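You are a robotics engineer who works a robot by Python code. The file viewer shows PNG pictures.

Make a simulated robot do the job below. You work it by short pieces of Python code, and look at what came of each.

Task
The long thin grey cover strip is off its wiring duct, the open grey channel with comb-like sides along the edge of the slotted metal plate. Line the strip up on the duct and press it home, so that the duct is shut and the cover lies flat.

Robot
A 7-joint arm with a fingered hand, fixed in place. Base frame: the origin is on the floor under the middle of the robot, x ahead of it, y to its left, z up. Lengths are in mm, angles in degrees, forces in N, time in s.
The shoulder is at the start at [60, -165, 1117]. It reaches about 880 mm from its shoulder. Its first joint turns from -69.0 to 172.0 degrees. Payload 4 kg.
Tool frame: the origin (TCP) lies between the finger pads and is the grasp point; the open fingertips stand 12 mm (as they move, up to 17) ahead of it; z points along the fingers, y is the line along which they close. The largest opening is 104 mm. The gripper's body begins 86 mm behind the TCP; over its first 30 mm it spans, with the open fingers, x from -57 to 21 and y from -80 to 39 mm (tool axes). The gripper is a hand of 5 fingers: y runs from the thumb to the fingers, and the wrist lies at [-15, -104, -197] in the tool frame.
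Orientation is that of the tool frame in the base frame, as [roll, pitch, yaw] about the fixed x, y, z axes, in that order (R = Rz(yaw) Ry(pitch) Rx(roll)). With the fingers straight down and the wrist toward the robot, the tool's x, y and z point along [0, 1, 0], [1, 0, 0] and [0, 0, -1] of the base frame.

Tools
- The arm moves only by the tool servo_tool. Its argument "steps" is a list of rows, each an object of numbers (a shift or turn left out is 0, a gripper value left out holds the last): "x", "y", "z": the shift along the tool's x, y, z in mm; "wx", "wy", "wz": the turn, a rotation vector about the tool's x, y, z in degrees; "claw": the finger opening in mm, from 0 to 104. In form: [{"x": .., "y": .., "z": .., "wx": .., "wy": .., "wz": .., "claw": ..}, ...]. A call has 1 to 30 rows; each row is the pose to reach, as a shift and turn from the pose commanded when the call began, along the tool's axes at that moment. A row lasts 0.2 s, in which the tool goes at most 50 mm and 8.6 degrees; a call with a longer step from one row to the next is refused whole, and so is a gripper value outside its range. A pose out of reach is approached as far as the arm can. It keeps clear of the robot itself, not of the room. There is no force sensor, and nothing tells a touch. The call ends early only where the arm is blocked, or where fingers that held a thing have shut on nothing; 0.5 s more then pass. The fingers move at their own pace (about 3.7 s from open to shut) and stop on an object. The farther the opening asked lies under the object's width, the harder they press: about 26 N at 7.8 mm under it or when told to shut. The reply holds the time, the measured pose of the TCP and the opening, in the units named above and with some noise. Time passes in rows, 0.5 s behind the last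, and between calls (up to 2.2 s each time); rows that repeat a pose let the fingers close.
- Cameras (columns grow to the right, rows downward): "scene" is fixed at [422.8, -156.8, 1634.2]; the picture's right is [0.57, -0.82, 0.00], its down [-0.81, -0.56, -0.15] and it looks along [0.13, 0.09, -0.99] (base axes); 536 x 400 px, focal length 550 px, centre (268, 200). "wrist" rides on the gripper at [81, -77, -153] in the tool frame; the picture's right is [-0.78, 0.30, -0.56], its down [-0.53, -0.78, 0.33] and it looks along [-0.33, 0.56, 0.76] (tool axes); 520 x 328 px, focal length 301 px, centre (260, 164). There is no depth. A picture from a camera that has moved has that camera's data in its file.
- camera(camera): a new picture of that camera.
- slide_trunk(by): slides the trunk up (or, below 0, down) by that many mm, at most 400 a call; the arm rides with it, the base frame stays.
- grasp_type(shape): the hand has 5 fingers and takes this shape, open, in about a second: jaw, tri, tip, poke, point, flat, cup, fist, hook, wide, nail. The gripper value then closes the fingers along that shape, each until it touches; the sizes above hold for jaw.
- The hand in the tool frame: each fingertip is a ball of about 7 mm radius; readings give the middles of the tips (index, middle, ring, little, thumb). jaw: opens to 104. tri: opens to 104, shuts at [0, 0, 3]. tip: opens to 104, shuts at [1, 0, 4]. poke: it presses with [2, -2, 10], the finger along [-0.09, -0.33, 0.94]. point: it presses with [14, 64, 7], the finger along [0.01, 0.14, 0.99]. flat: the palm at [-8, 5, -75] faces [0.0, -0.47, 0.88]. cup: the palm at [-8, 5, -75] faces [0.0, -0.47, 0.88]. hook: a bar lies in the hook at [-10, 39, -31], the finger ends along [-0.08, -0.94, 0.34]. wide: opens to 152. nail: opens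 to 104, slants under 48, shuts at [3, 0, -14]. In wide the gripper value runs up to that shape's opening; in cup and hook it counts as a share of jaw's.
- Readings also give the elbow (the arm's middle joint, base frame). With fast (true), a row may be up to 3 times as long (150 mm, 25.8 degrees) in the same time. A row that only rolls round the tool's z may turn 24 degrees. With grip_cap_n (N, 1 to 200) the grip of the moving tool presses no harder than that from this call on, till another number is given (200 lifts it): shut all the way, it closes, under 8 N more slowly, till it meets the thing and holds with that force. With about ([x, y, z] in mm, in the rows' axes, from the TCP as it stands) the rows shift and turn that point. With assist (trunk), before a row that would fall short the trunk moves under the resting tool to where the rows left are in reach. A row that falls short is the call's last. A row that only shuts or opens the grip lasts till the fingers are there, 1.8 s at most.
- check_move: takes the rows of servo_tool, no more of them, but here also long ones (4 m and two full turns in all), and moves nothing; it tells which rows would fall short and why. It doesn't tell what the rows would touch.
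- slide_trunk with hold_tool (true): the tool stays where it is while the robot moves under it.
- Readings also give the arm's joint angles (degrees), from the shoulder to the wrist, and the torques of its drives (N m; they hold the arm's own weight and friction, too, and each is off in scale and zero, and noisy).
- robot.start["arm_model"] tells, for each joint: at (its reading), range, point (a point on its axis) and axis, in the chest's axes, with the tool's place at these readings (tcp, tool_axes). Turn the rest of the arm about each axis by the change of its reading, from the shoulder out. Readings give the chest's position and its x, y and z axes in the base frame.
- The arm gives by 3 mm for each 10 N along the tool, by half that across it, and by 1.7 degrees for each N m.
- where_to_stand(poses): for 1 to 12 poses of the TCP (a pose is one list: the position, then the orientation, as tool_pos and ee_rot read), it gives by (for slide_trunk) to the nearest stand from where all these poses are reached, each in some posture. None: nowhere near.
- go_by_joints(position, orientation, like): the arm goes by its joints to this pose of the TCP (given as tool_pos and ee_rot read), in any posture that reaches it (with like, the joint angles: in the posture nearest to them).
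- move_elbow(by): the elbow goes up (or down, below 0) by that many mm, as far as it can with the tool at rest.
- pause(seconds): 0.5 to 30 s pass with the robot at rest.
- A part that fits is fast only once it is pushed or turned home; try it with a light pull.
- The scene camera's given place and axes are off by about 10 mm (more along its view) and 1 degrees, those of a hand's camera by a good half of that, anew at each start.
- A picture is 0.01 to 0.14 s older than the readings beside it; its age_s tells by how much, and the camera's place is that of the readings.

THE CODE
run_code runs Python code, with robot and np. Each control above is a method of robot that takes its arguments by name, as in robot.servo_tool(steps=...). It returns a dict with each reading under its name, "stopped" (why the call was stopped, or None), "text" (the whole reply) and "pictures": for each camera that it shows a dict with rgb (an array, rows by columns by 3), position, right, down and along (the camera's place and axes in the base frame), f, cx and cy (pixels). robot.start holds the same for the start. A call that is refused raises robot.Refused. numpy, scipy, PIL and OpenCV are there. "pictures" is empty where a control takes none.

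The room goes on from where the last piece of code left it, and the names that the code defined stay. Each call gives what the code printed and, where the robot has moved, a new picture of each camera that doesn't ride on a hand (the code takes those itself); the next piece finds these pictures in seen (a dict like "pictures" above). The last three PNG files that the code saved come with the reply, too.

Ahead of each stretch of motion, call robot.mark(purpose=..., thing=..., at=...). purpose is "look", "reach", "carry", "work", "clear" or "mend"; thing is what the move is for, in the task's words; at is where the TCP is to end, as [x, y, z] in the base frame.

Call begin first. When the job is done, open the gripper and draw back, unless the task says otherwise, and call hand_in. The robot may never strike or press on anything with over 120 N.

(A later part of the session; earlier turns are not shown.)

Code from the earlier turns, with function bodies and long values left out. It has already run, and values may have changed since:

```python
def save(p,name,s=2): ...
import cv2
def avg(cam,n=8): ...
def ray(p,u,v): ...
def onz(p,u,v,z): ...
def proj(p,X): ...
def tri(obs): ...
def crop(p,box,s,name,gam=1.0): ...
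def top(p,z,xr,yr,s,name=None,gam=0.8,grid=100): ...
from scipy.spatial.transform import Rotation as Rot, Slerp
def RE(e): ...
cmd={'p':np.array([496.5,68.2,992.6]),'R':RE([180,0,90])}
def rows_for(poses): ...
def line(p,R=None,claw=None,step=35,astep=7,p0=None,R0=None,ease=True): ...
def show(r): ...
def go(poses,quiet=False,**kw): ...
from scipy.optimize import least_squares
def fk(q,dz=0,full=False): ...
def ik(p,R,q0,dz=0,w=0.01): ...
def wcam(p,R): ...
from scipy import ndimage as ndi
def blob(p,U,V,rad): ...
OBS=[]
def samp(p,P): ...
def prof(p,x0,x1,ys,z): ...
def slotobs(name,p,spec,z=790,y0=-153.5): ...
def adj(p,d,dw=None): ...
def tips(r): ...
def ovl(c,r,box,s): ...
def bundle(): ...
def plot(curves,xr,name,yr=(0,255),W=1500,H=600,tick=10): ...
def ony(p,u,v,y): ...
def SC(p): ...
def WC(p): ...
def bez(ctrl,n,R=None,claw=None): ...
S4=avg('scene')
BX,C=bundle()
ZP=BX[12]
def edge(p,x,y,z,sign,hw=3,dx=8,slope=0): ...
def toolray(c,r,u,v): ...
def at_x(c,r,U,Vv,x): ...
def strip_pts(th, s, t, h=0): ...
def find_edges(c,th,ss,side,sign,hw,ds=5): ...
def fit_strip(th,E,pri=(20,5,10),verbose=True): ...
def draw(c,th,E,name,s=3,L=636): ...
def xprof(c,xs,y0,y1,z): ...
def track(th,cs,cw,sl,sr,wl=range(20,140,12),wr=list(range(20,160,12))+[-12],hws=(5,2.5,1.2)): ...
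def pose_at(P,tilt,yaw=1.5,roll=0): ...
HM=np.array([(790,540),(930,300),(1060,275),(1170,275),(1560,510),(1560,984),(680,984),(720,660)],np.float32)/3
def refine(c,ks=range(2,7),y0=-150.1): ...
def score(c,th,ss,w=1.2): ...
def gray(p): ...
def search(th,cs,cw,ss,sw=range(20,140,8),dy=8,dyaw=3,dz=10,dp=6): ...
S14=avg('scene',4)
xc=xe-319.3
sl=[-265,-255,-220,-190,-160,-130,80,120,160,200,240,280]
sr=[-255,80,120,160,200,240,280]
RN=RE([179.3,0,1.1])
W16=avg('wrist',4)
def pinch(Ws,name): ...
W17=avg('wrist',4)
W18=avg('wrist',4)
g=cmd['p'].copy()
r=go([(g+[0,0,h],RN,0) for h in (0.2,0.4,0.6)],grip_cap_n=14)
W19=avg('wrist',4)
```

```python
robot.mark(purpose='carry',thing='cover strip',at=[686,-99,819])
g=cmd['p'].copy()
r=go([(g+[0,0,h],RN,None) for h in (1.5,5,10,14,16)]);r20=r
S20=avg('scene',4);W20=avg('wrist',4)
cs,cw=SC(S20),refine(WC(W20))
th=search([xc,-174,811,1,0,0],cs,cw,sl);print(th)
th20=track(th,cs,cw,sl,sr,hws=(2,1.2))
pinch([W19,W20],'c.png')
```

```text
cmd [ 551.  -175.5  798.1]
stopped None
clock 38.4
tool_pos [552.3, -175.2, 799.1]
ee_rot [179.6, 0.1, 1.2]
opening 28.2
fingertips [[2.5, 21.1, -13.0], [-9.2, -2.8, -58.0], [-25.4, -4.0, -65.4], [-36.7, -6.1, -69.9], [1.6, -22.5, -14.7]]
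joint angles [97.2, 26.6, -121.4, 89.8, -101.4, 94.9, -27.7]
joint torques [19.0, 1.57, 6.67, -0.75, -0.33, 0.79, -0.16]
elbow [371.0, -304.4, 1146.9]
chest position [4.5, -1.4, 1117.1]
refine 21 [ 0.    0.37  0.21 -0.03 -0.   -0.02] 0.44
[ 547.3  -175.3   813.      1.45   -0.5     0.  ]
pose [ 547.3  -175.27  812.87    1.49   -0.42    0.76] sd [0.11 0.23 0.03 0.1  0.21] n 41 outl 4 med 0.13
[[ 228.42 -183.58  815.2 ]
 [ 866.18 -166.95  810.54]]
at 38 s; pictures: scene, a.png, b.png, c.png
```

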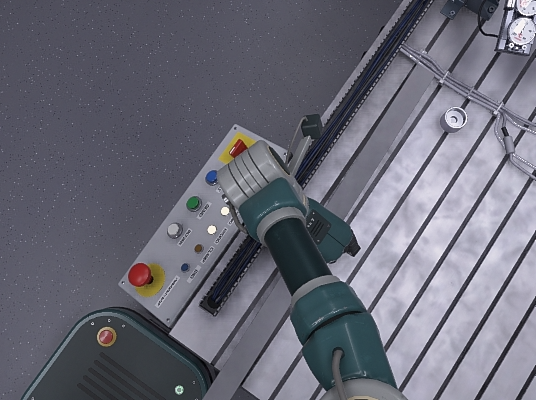

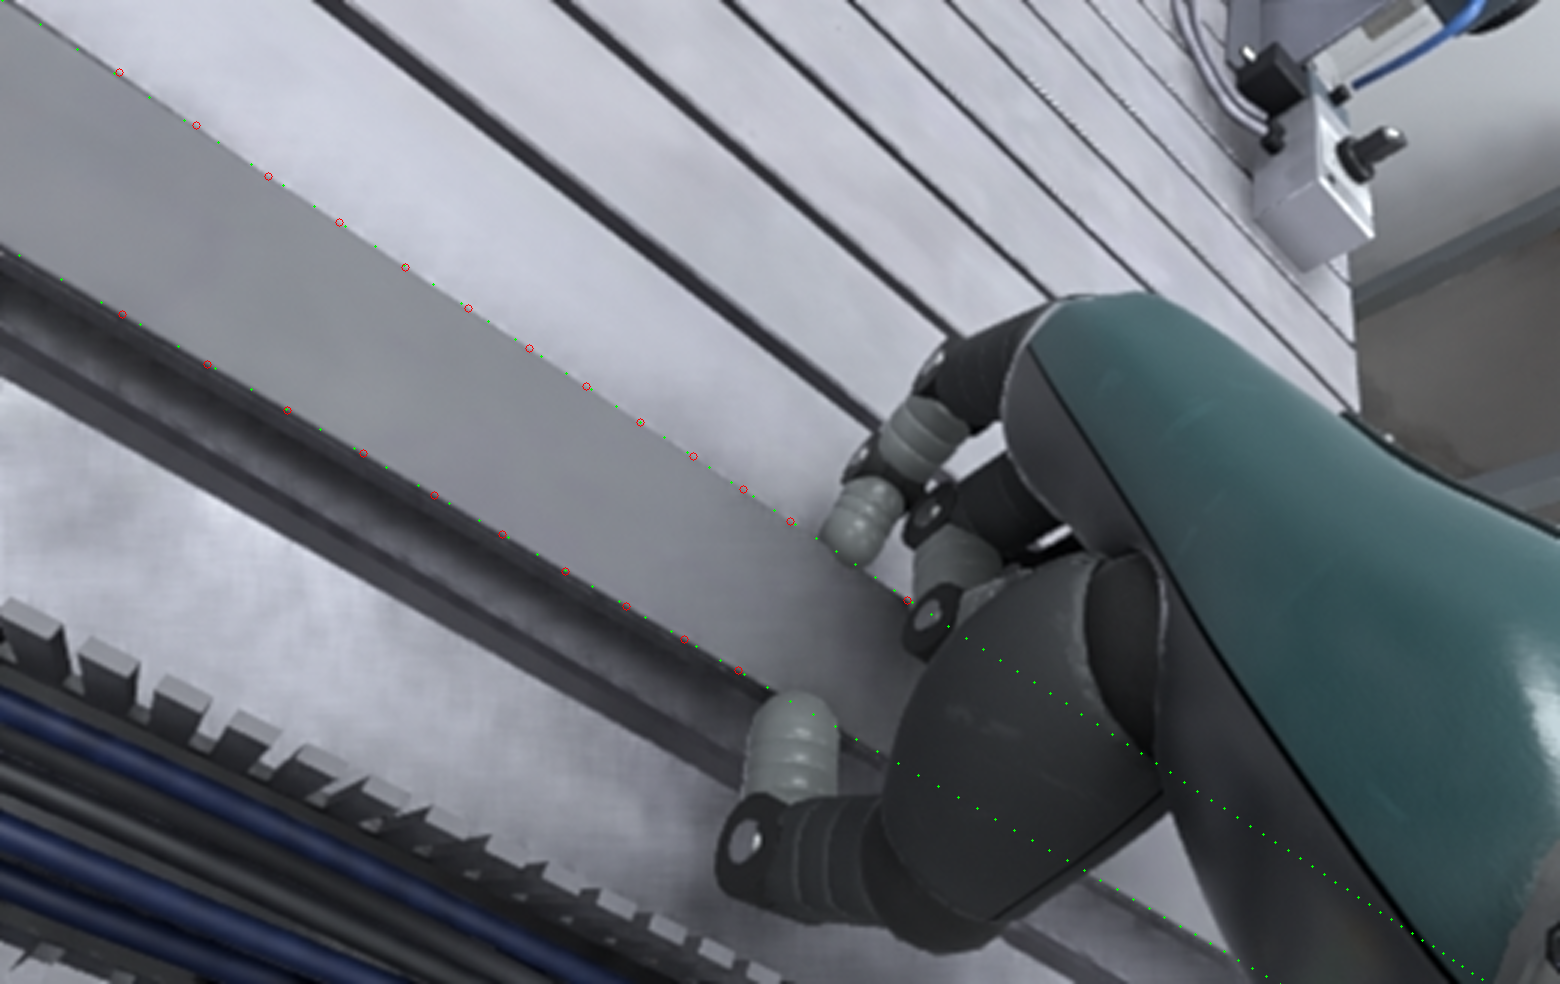

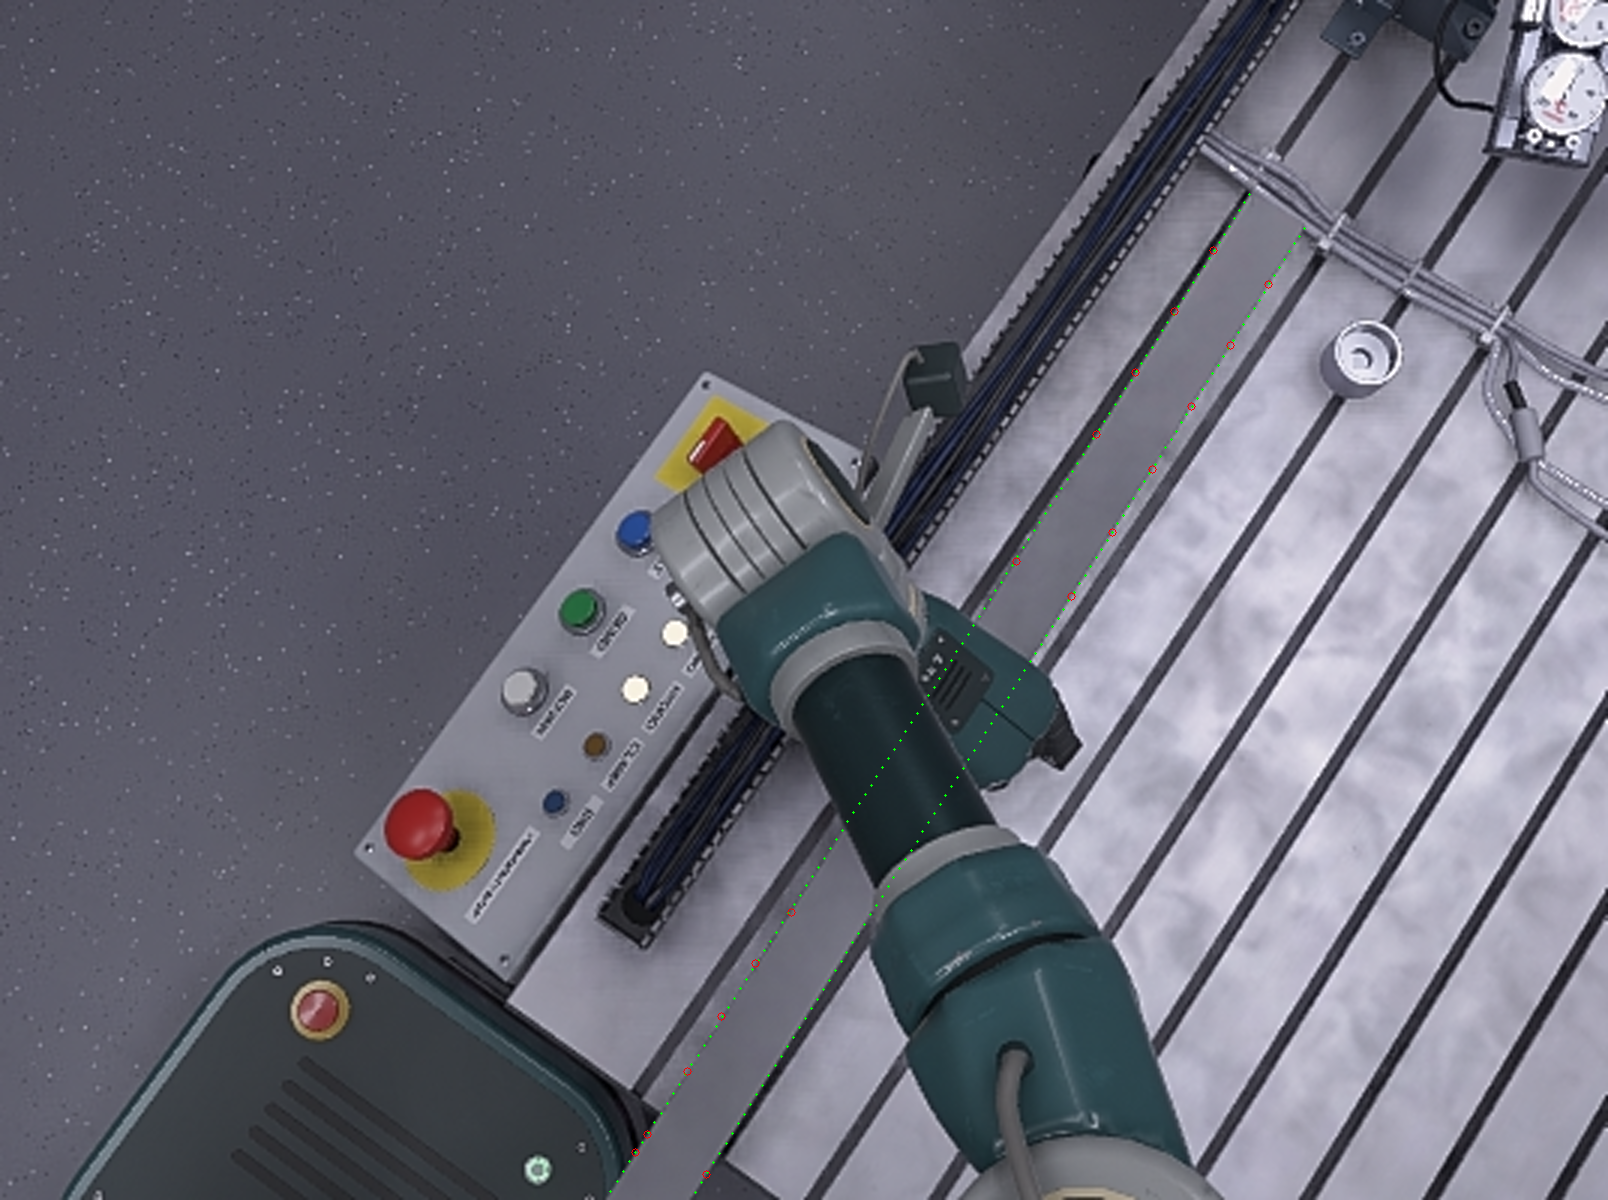

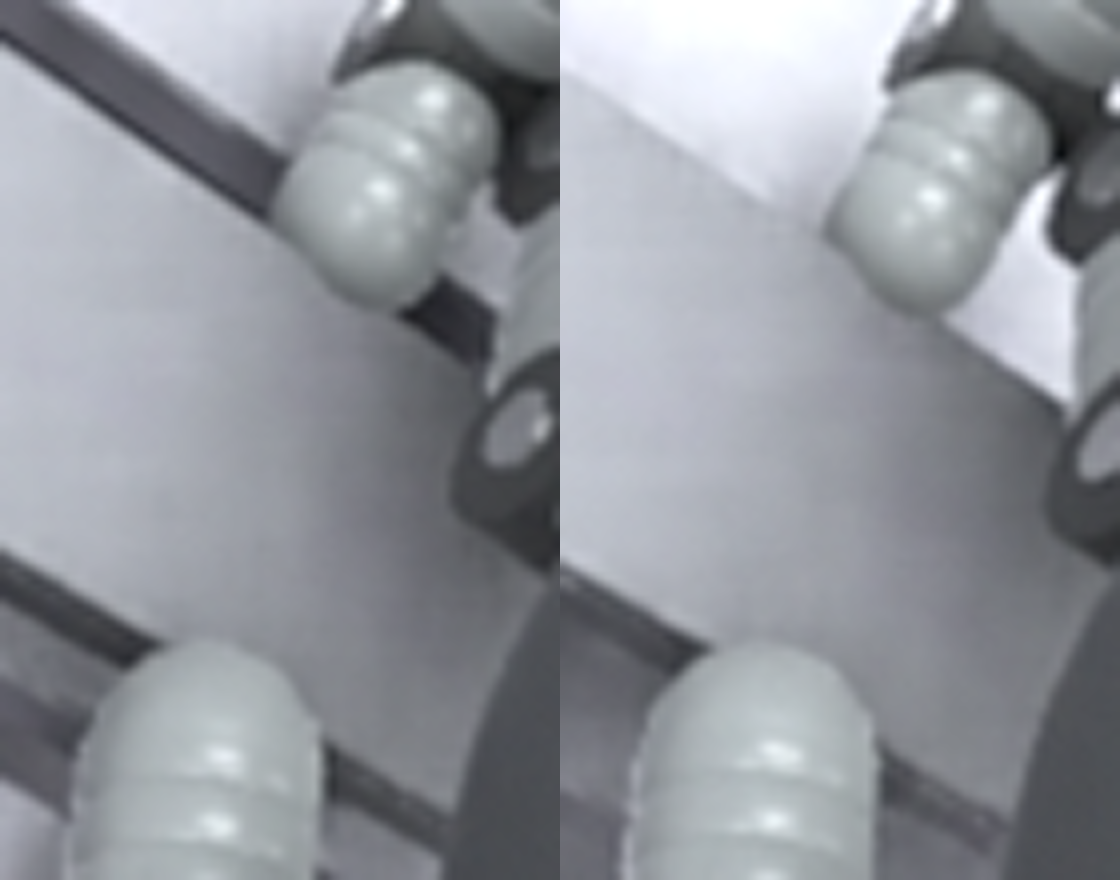

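```python
c0=SC(S4);ZD=ZP+37.7
X=np.array([385,420,455,640,680,720,760,800,840,900]);Y=[]
for x in X:
    yy=np.arange(-116,-108,0.05);g=ndi.gaussian_filter1d(prof(c0,x-17,x+17,yy,ZD),6);i=30+np.argmax(g[30:-20]);Y.append(yy[i])
pd_=np.polyfit(X-683,Y,1);print('inner teeth',np.round(Y,2),pd_,np.degrees(pd_[0]))
Y=[edge(c0,x,-113.6,ZP,-1,hw=2,dx=17)[0] for x in X];print('inner base',np.round(Y,2),np.polyfit(X-683,Y,1)*[57.3,1])
Y=[edge(c0,x,-84,ZD,1,hw=2,dx=17)[0] for x in X if x not in(640,680)];print('outer top',np.round(Y,2))
xx=np.arange(355,960,0.25);g=xprof(SC(S14),xx,-113,-111.5,ZD);g2=xprof(c0,xx,-113,-111.5,ZD);g=np.where(xx<470,g2,g)
m=((xx>364)&(xx<465))|((xx>540)&(xx<840));g=np.nan_to_num(g-ndi.uniform_filter1d(np.nan_to_num(g),34))
ps=np.arange(8.2,8.8,0.001);A=np.array([(g[m]*np.exp(-2j*np.pi*xx[m]/p)).sum() for p in ps]);i=np.argmax(abs(A));pt=ps[i];ph=(-np.angle(A[i])/2/np.pi*pt)
print('pitch',pt,'first tooth',ph+pt*np.round((366.5-ph)/pt),'75:',75*pt,'76:',76*pt)
# strip's far end
ss=np.arange(305,335,0.1);g=samp(cs,strip_pts(th20,ss[:,None],np.linspace(-12,12,25)[None])).mean(1)
plot([(ss,g)],(305,335),'a.png',tick=2,yr=(60,200),H=300)
for y in(-98,-110,-120): print('cable',y,ony(C['W0'],315+470/16,45+385/16,y),ony(C['W0'],1085/3,168/3,y),ony(C['W0'],1228/3,62/3,y))
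top(cs,811,(835,905),(-215,-135),7,'b.png',grid=20)
```

```text
inner teeth [-112.45 -112.6  -112.5  -112.45 -112.55 -112.6  -112.6  -112.65 -112.6  -112.7 ] [  -0.   -112.58] -0.018141270205066725
inner base [-113.5 -113.6 -113.6 -113.5 -113.5 -113.7 -113.7 -113.7 -113.8 -113.7] [  -0.02 -113.64]
outer top [-85.7 -85.8 -85.8 -85.4 -85.8 -85.9 -85.7 -85.9]
pitch 8.495999999999835 first tooth 366.42805512391305 75: 637.1999999999877 76: 645.6959999999875
cable -98 [989.16 -98.   817.41] [989.41 -98.   863.41] [987.56 -98.   967.89]
cable -110 [1016.95 -110.    801.56] [1017.21 -110.    849.79] [1015.27 -110.    959.35]
cable -120 [1040.11 -120.    788.35] [1040.38 -120.    838.45] [1038.37 -120.    952.22]
at 38 s; pictures: a.png, b.png
```

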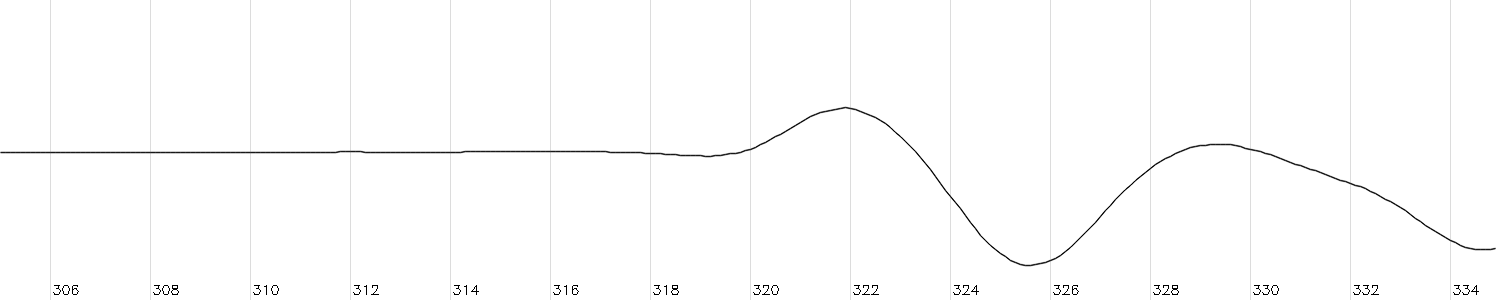

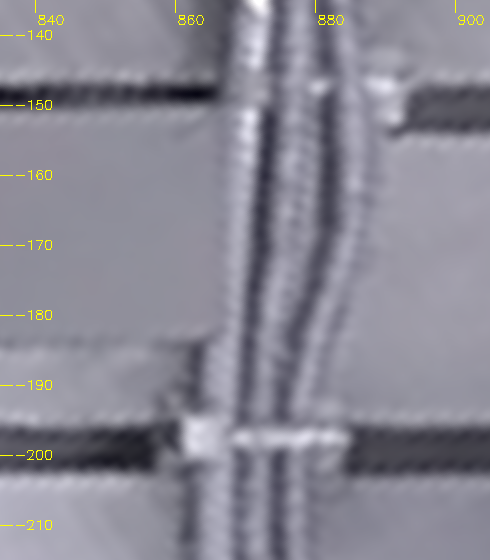

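```python
def SR(th): return Rot.from_euler('ZYX',[th[3],-th[4],th[5]],degrees=True)
def tool_for(th_now,th_goal):
    dR=SR(th_goal)*SR(th_now).inv();return np.asarray(th_goal[:3])+dR.apply(cmd['p']-th_now[:3]),dR*cmd['R']
th20[0]=548.5
goal=np.array([679.5,-98.65,843,-0.02,0,0])
p,R=tool_for(th20,goal);g=cmd['p'].copy()
path=bez([g+[0,0,60],g+[0,15,62],[g[0]+15,p[1]+5,g[2]+55],[p[0]-30,p[1],p[2]+18],p],15,R=R)
for q,_,_ in path: print((q-g).round(0),end=' ')
r=go(path);r21=r
S21=avg('scene',4);W21=avg('wrist',4)
save(W21,'a.png',3);save(S21,'b.png',3);pinch([W20,W21],'c.png')
```

```text
[0. 0. 7.] [ 0.  1. 17.] [ 0.  3. 29.] [ 2.  9. 42.] [ 7. 21. 51.] [16. 35. 54.] [28. 48. 54.] [43. 58. 53.] [58. 66. 50.] [74. 71. 47.] [90. 74. 44.] [104.  76.  40.] [115.  76.  37.] [125.  76.  33.] [131.  76.  30.] cmd [682.1 -99.1 828.3]
stopped None
clock 42.0
tool_pos [683.2, -98.0, 829.5]
ee_rot [178.6, -0.5, -0.2]
opening 28.2
fingertips [[2.5, 21.1, -13.0], [-9.2, -2.8, -58.0], [-25.4, -4.0, -65.4], [-36.7, -6.1, -69.9], [1.6, -22.5, -14.7]]
joint angles [90.5, 0.6, -117.7, 39.2, -98.5, 96.5, -51.4]
joint torques [22.95, 1.99, 3.62, -1.62, -0.74, 0.41, -0.1]
elbow [398.6, -148.6, 1111.0]
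chest position [4.1, -1.4, 1117.0]
at 42 s; pictures: scene, a.png, b.png, c.png
```

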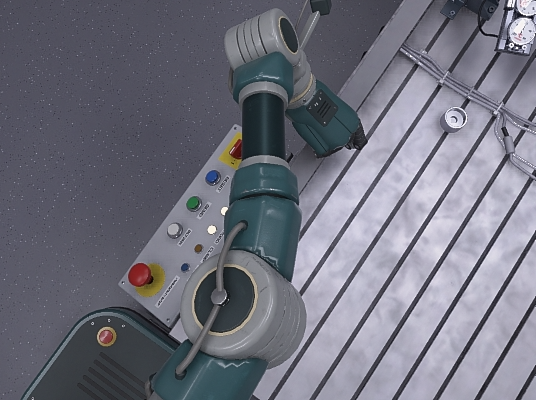

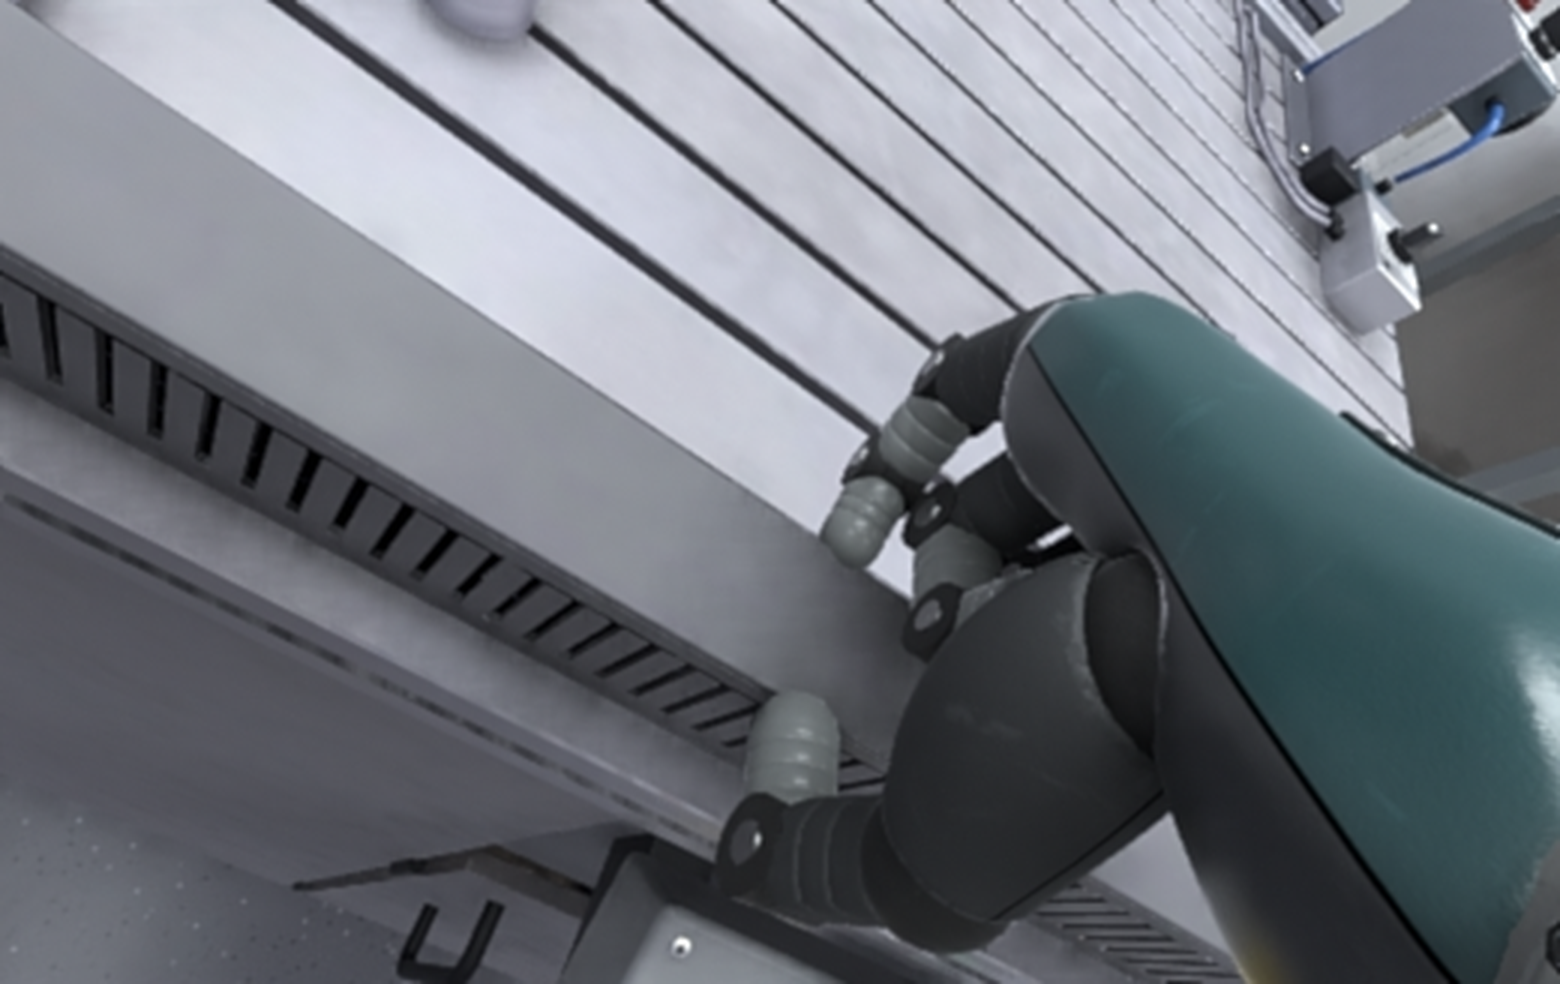

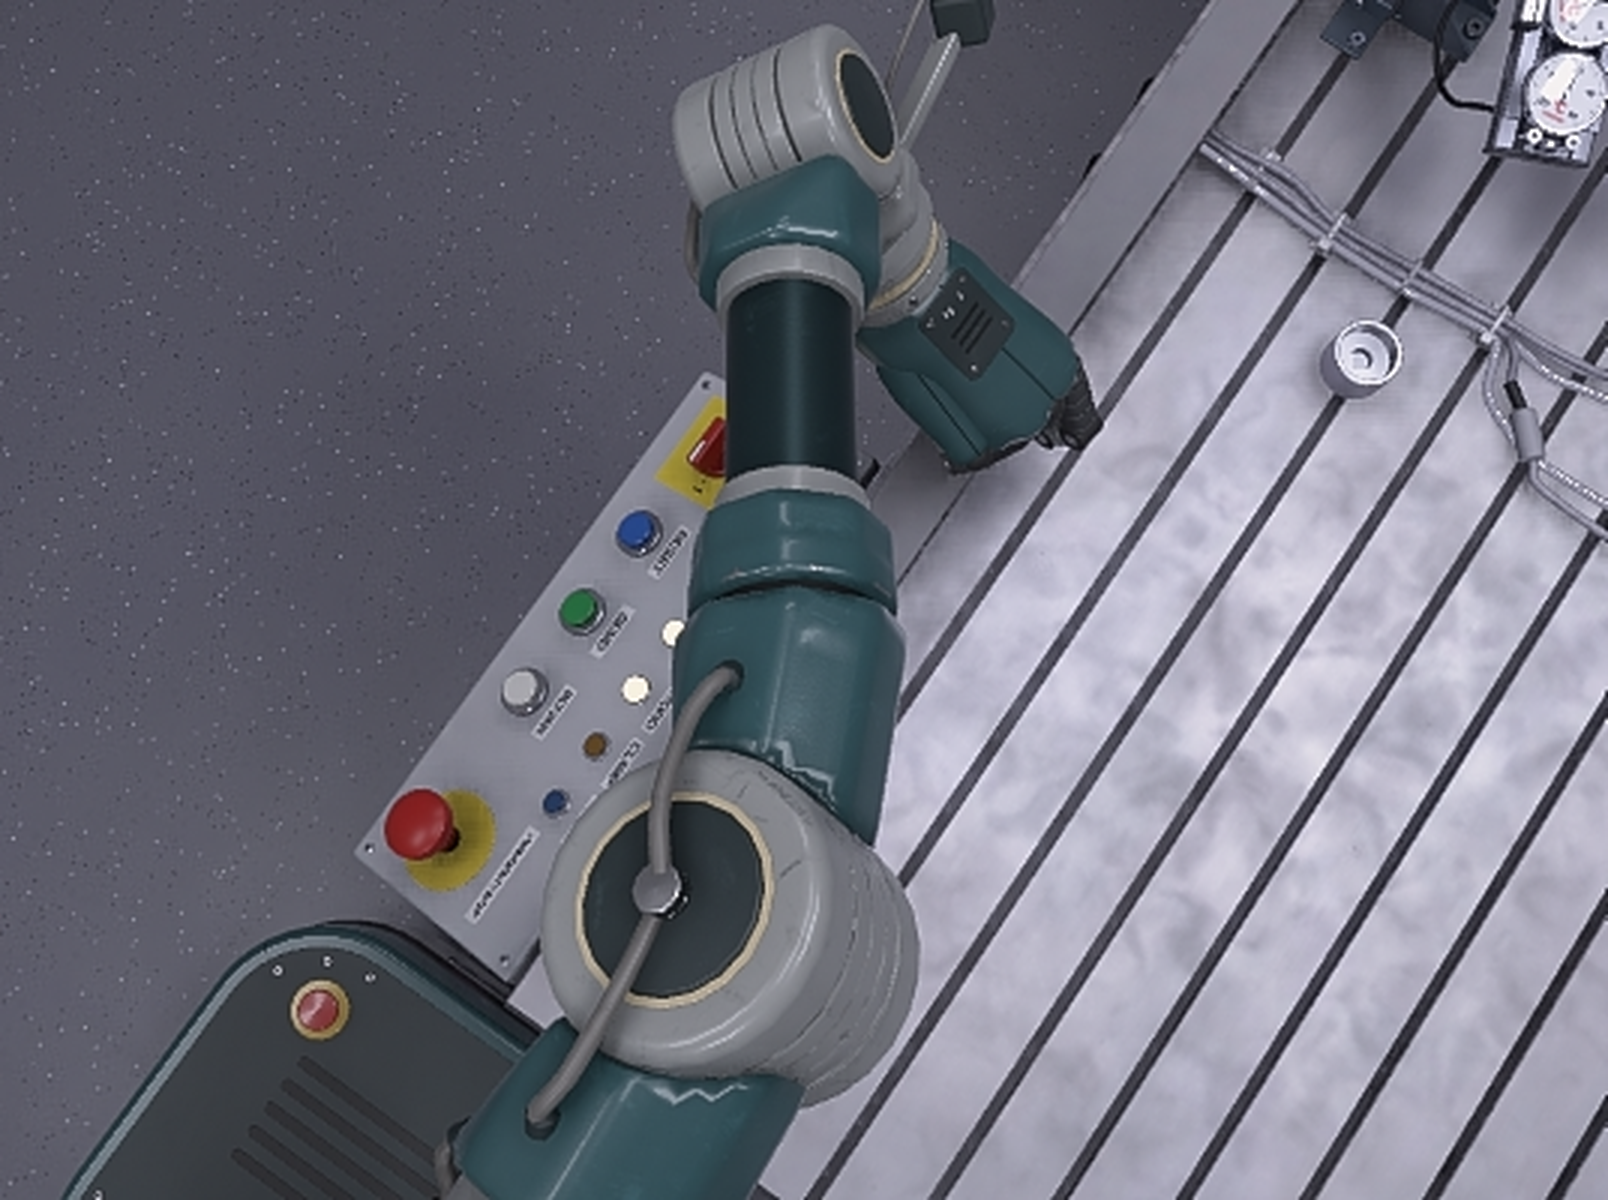

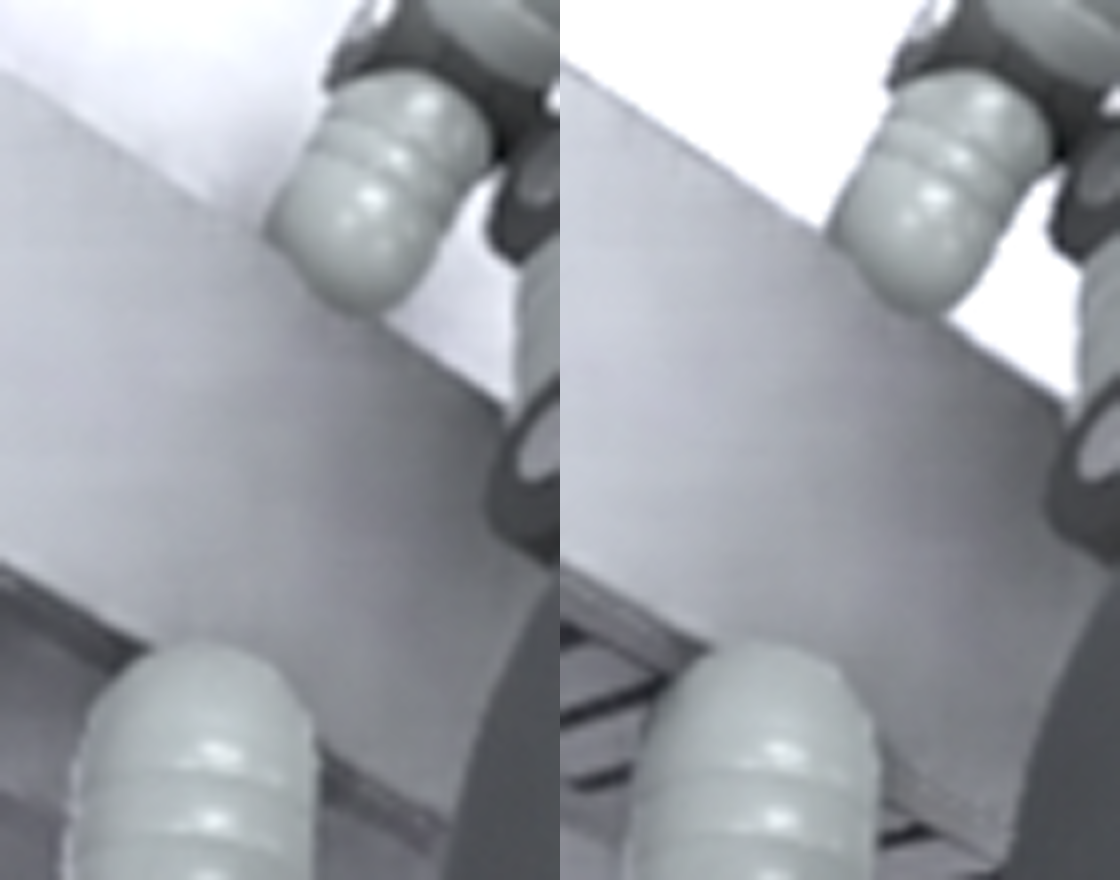

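```python
def refine(c,ks=range(0,6),y0=-150.1):
    spec=[]
    for k in ks:
        xs=[]
        for x in range(400,800,25):
            ok=True
            for dx in(-12,12):
                u,v=proj(c,[x+dx,y0-50*k,ZP]);ok&=bool(5<u<400 and 5<v<323 and cv2.pointPolygonTest(HM,(float(u),float(v)),True)<-10)
            if ok: xs.append(x)
        spec.append((k,xs))
    O=slotobs('w',c,spec,z=ZP,y0=y0)
    def f(d):
        cc=adj(c,np.zeros(6),d);r=[]
        for _,k,u,v in O:
            P=onz(cc,u,v,ZP);r.append((P[1]-(BX[13]-BX[14]*k+BX[15]*1e-3*(P[0]-600)))/0.2)
        return np.r_[r,d[:3]/0.8,d[3:]/0.1]
    s=least_squares(f,np.zeros(6),loss='soft_l1');print('refine',len(O),s.x,np.sqrt(np.mean(s.fun**2)).round(2))
    return adj(c,np.zeros(6),s.x)
cw20=cw
cs,cw=SC(S21),refine(WC(W21))
sl=[70,100,130,160,190,220,240];sr=[-115,-100,-85,-70,50,70,100,130,150,200,220,240,255]
wl=list(range(20,130,12))+[-140,-160,-180,-200,-220];wr=list(range(20,150,12))+[-12]
th21=track(goal+[0,0.7,0,0,0,0],cs,cw,sl,sr,wl,wr,hws=(2,1.2))
def carry_pose(th,c0,c1):
    M0=np.array([c0['right'],c0['down'],c0['along']]).T;M1=np.array([c1['right'],c1['down'],c1['along']]).T;D=M1@M0.T
    e=(Rot.from_matrix(D)*SR(th)).as_euler('ZYX',degrees=True);return np.r_[c1['position']+D@(th[:3]-c0['position']),e[0],-e[1],e[2]]
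print('by kinematics',carry_pose(th20,cw20,cw))
P=tri([(C[k],u,v) for m,k,u,v,w in OBS if m=='sc2'])[0];print('screw',P,onz(cw,681/3,946/3,P[2]))
ys=np.arange(-130,-60,0.1)
plot([(ys,prof(cs,x-15,x+15,ys,843)) for x in (590,760,820,905)],(-130,-60),'c.png',tick=5)
```

```text
refine 22 [ 0.    0.7   0.33 -0.15 -0.02 -0.  ] 0.49
pose [679.5  -97.24 843.38   0.1    0.44  -0.62] sd [0.11 0.24 0.04 0.12 0.24] n 40 outl 3 med 0.29
[[360.51 -97.8  840.91]
 [998.49 -96.68 845.85]]
by kinematics [682.06 -97.86 841.64  -0.03   0.27  -0.22]
screw [641.32 -51.34 739.05] [643.02 -52.11 739.05]
at 42 s; pictures: a.png, b.png, c.png
```

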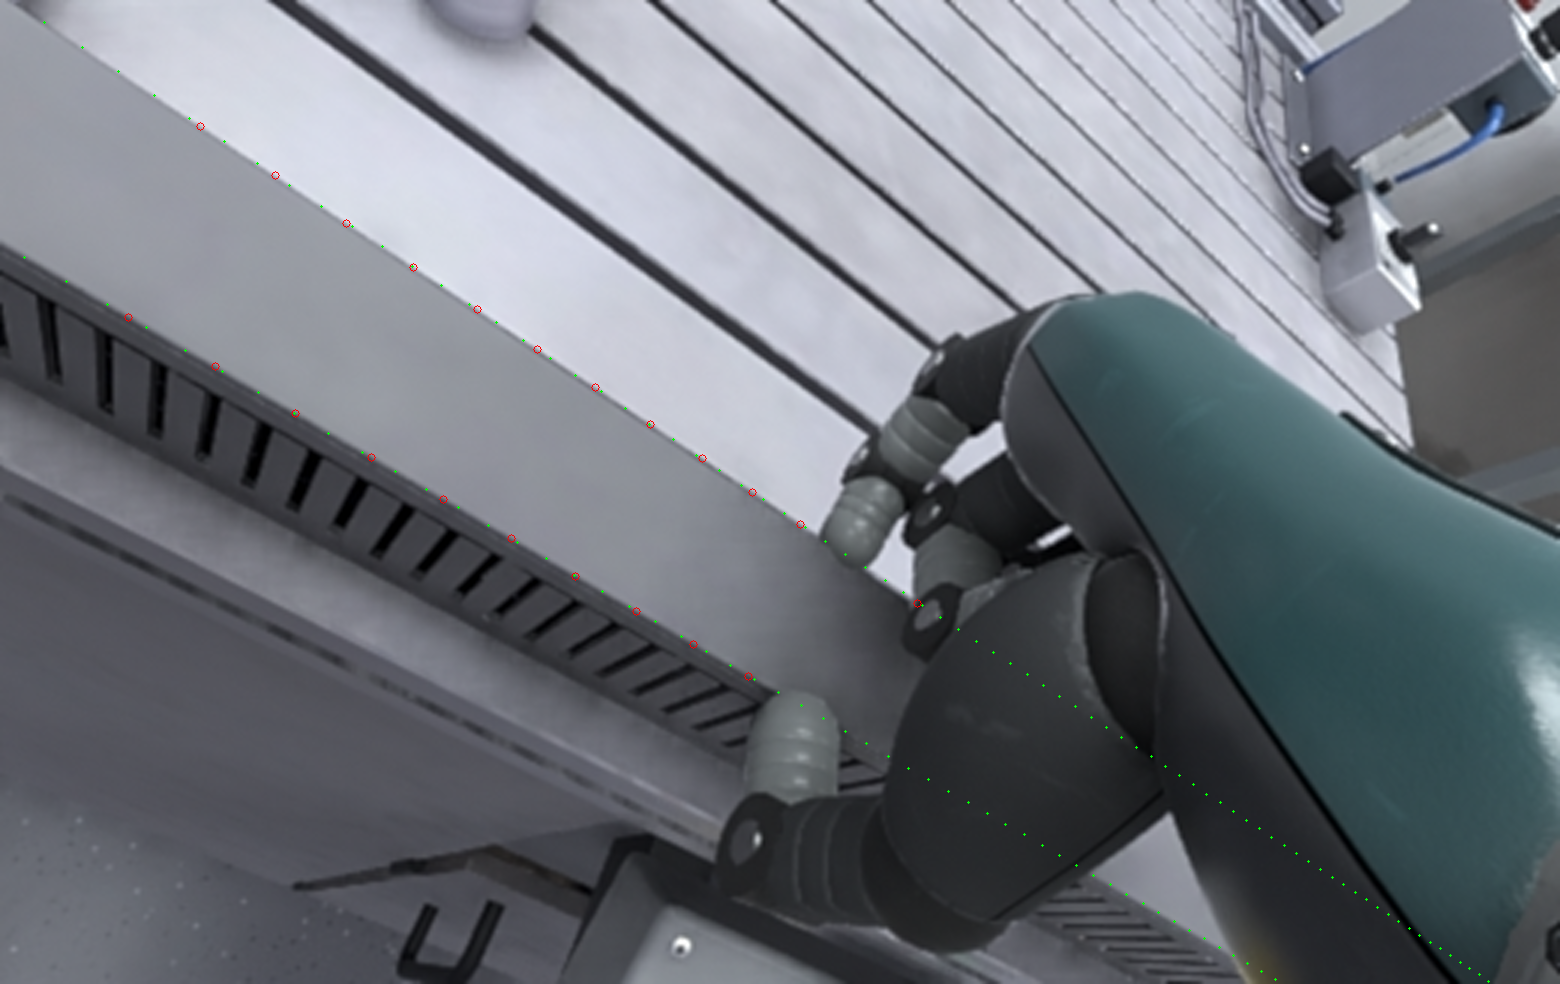

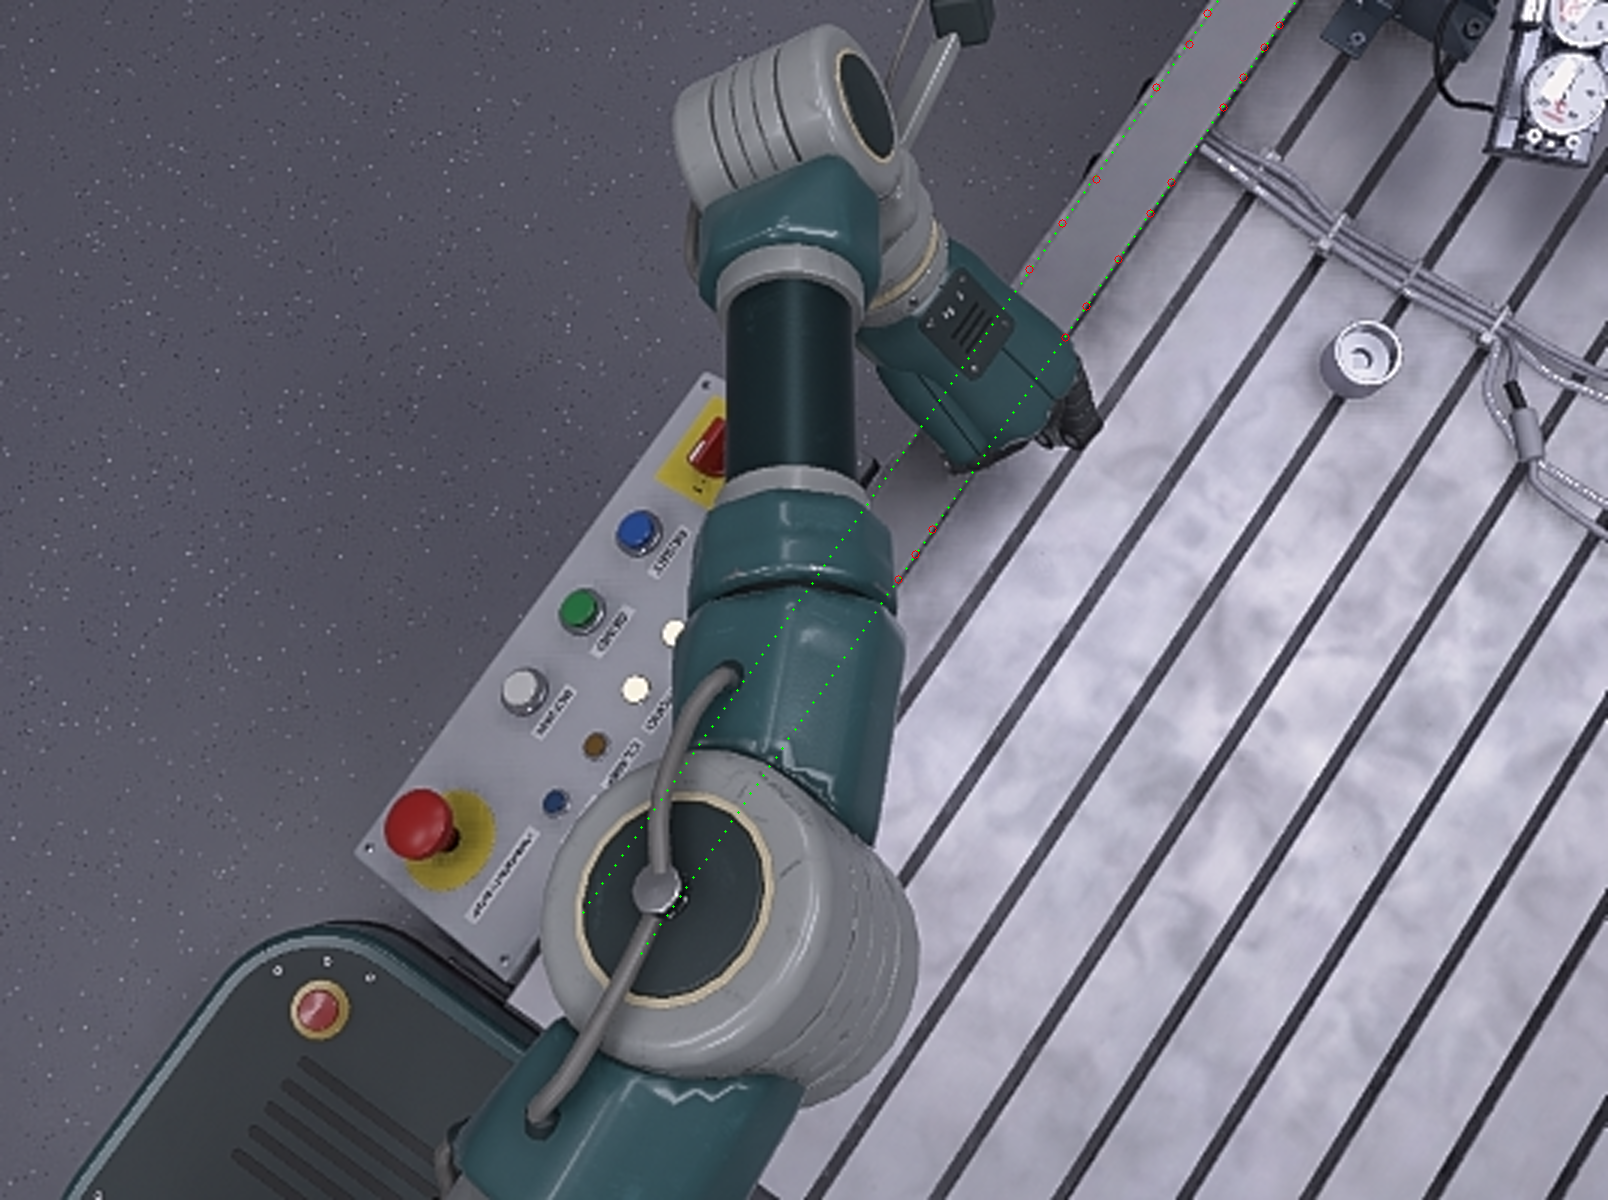

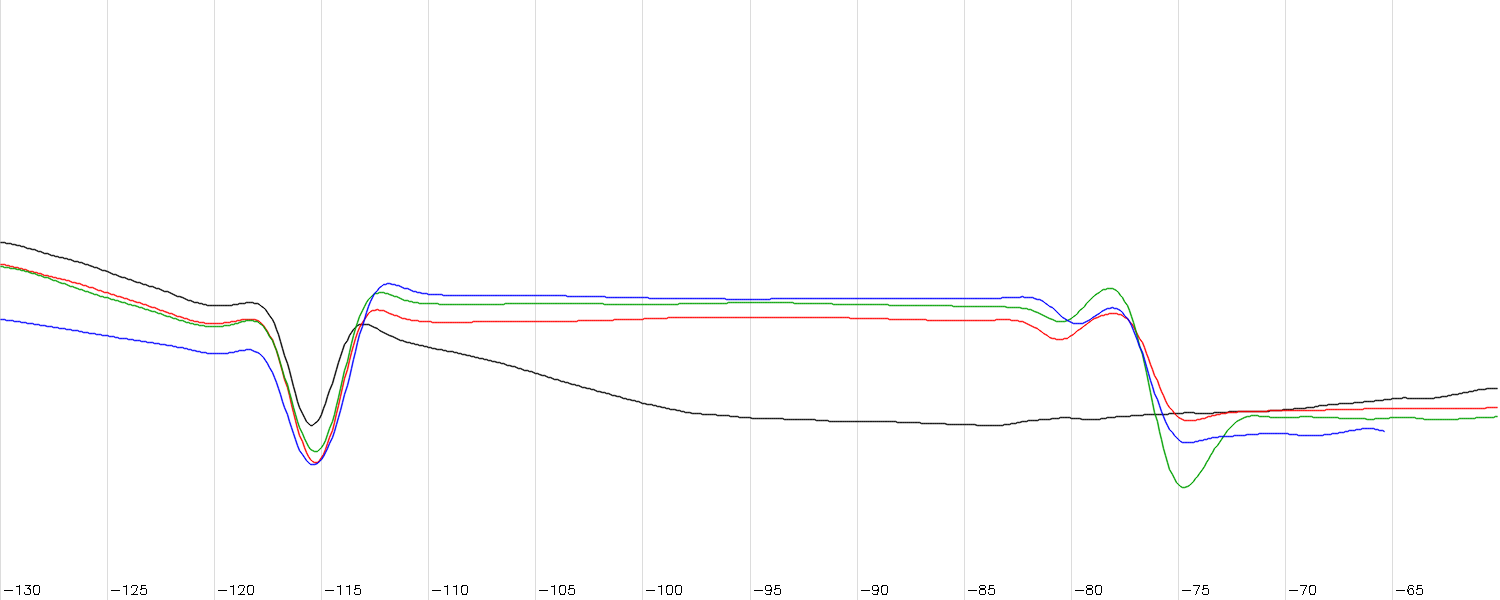

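```python
def phase(c,x0,x1,y,z,sign):
    xx=np.arange(x0,x1,0.25);g=samp(c,np.stack([xx,np.full_like(xx,y),np.full_like(xx,z)],-1));m=np.isfinite(g)
    xx,g=xx[m],g[m];g=(g-g.mean())*sign*np.hanning(len(g));A=(g*np.exp(-2j*np.pi*(xx-366.43)/8.496)).sum();return round(-np.angle(A)/2/np.pi*8.496,2)
print('W20',phase(cw20,560,660,-112.6,ZD,1),phase(cw20,600,660,-112.6,ZD,1),'W4',phase(C['W4'],560,660,-112.6,ZD,1),'W3',phase(C['W3'],520,640,-84.7,ZD,1),phase(C['W3'],366,425,-84.7,ZD,1))
print('W21',[phase(cw,710,810,-83.7,z,-1) for z in (800,805,810)])
ys=np.arange(-112,-60,0.1)
plot([(ys,prof(cw,x-17,x+17,ys,ZP)) for x in (480,720,760,800)]+[(ys,prof(C['W3'],560,594,ys,ZP))],(-112,-60),'c.png',tick=2,yr=(0,200))
print(cw['position']);top(cw,843,(440,830),(-130,-50),4,'a.png',grid=20,gam=0.6)
crop(W21,(0,60,140,180),9,'b.png',0.6)
```

```text
W20 -1.64 3.58 W4 -0.14 W3 -0.02 -0.31
W21 [np.float64(-2.91), np.float64(-2.89), np.float64(-2.9)]
[764.66 -15.14 979.17]
at 42 s; pictures: c.png, a.png, b.png
```

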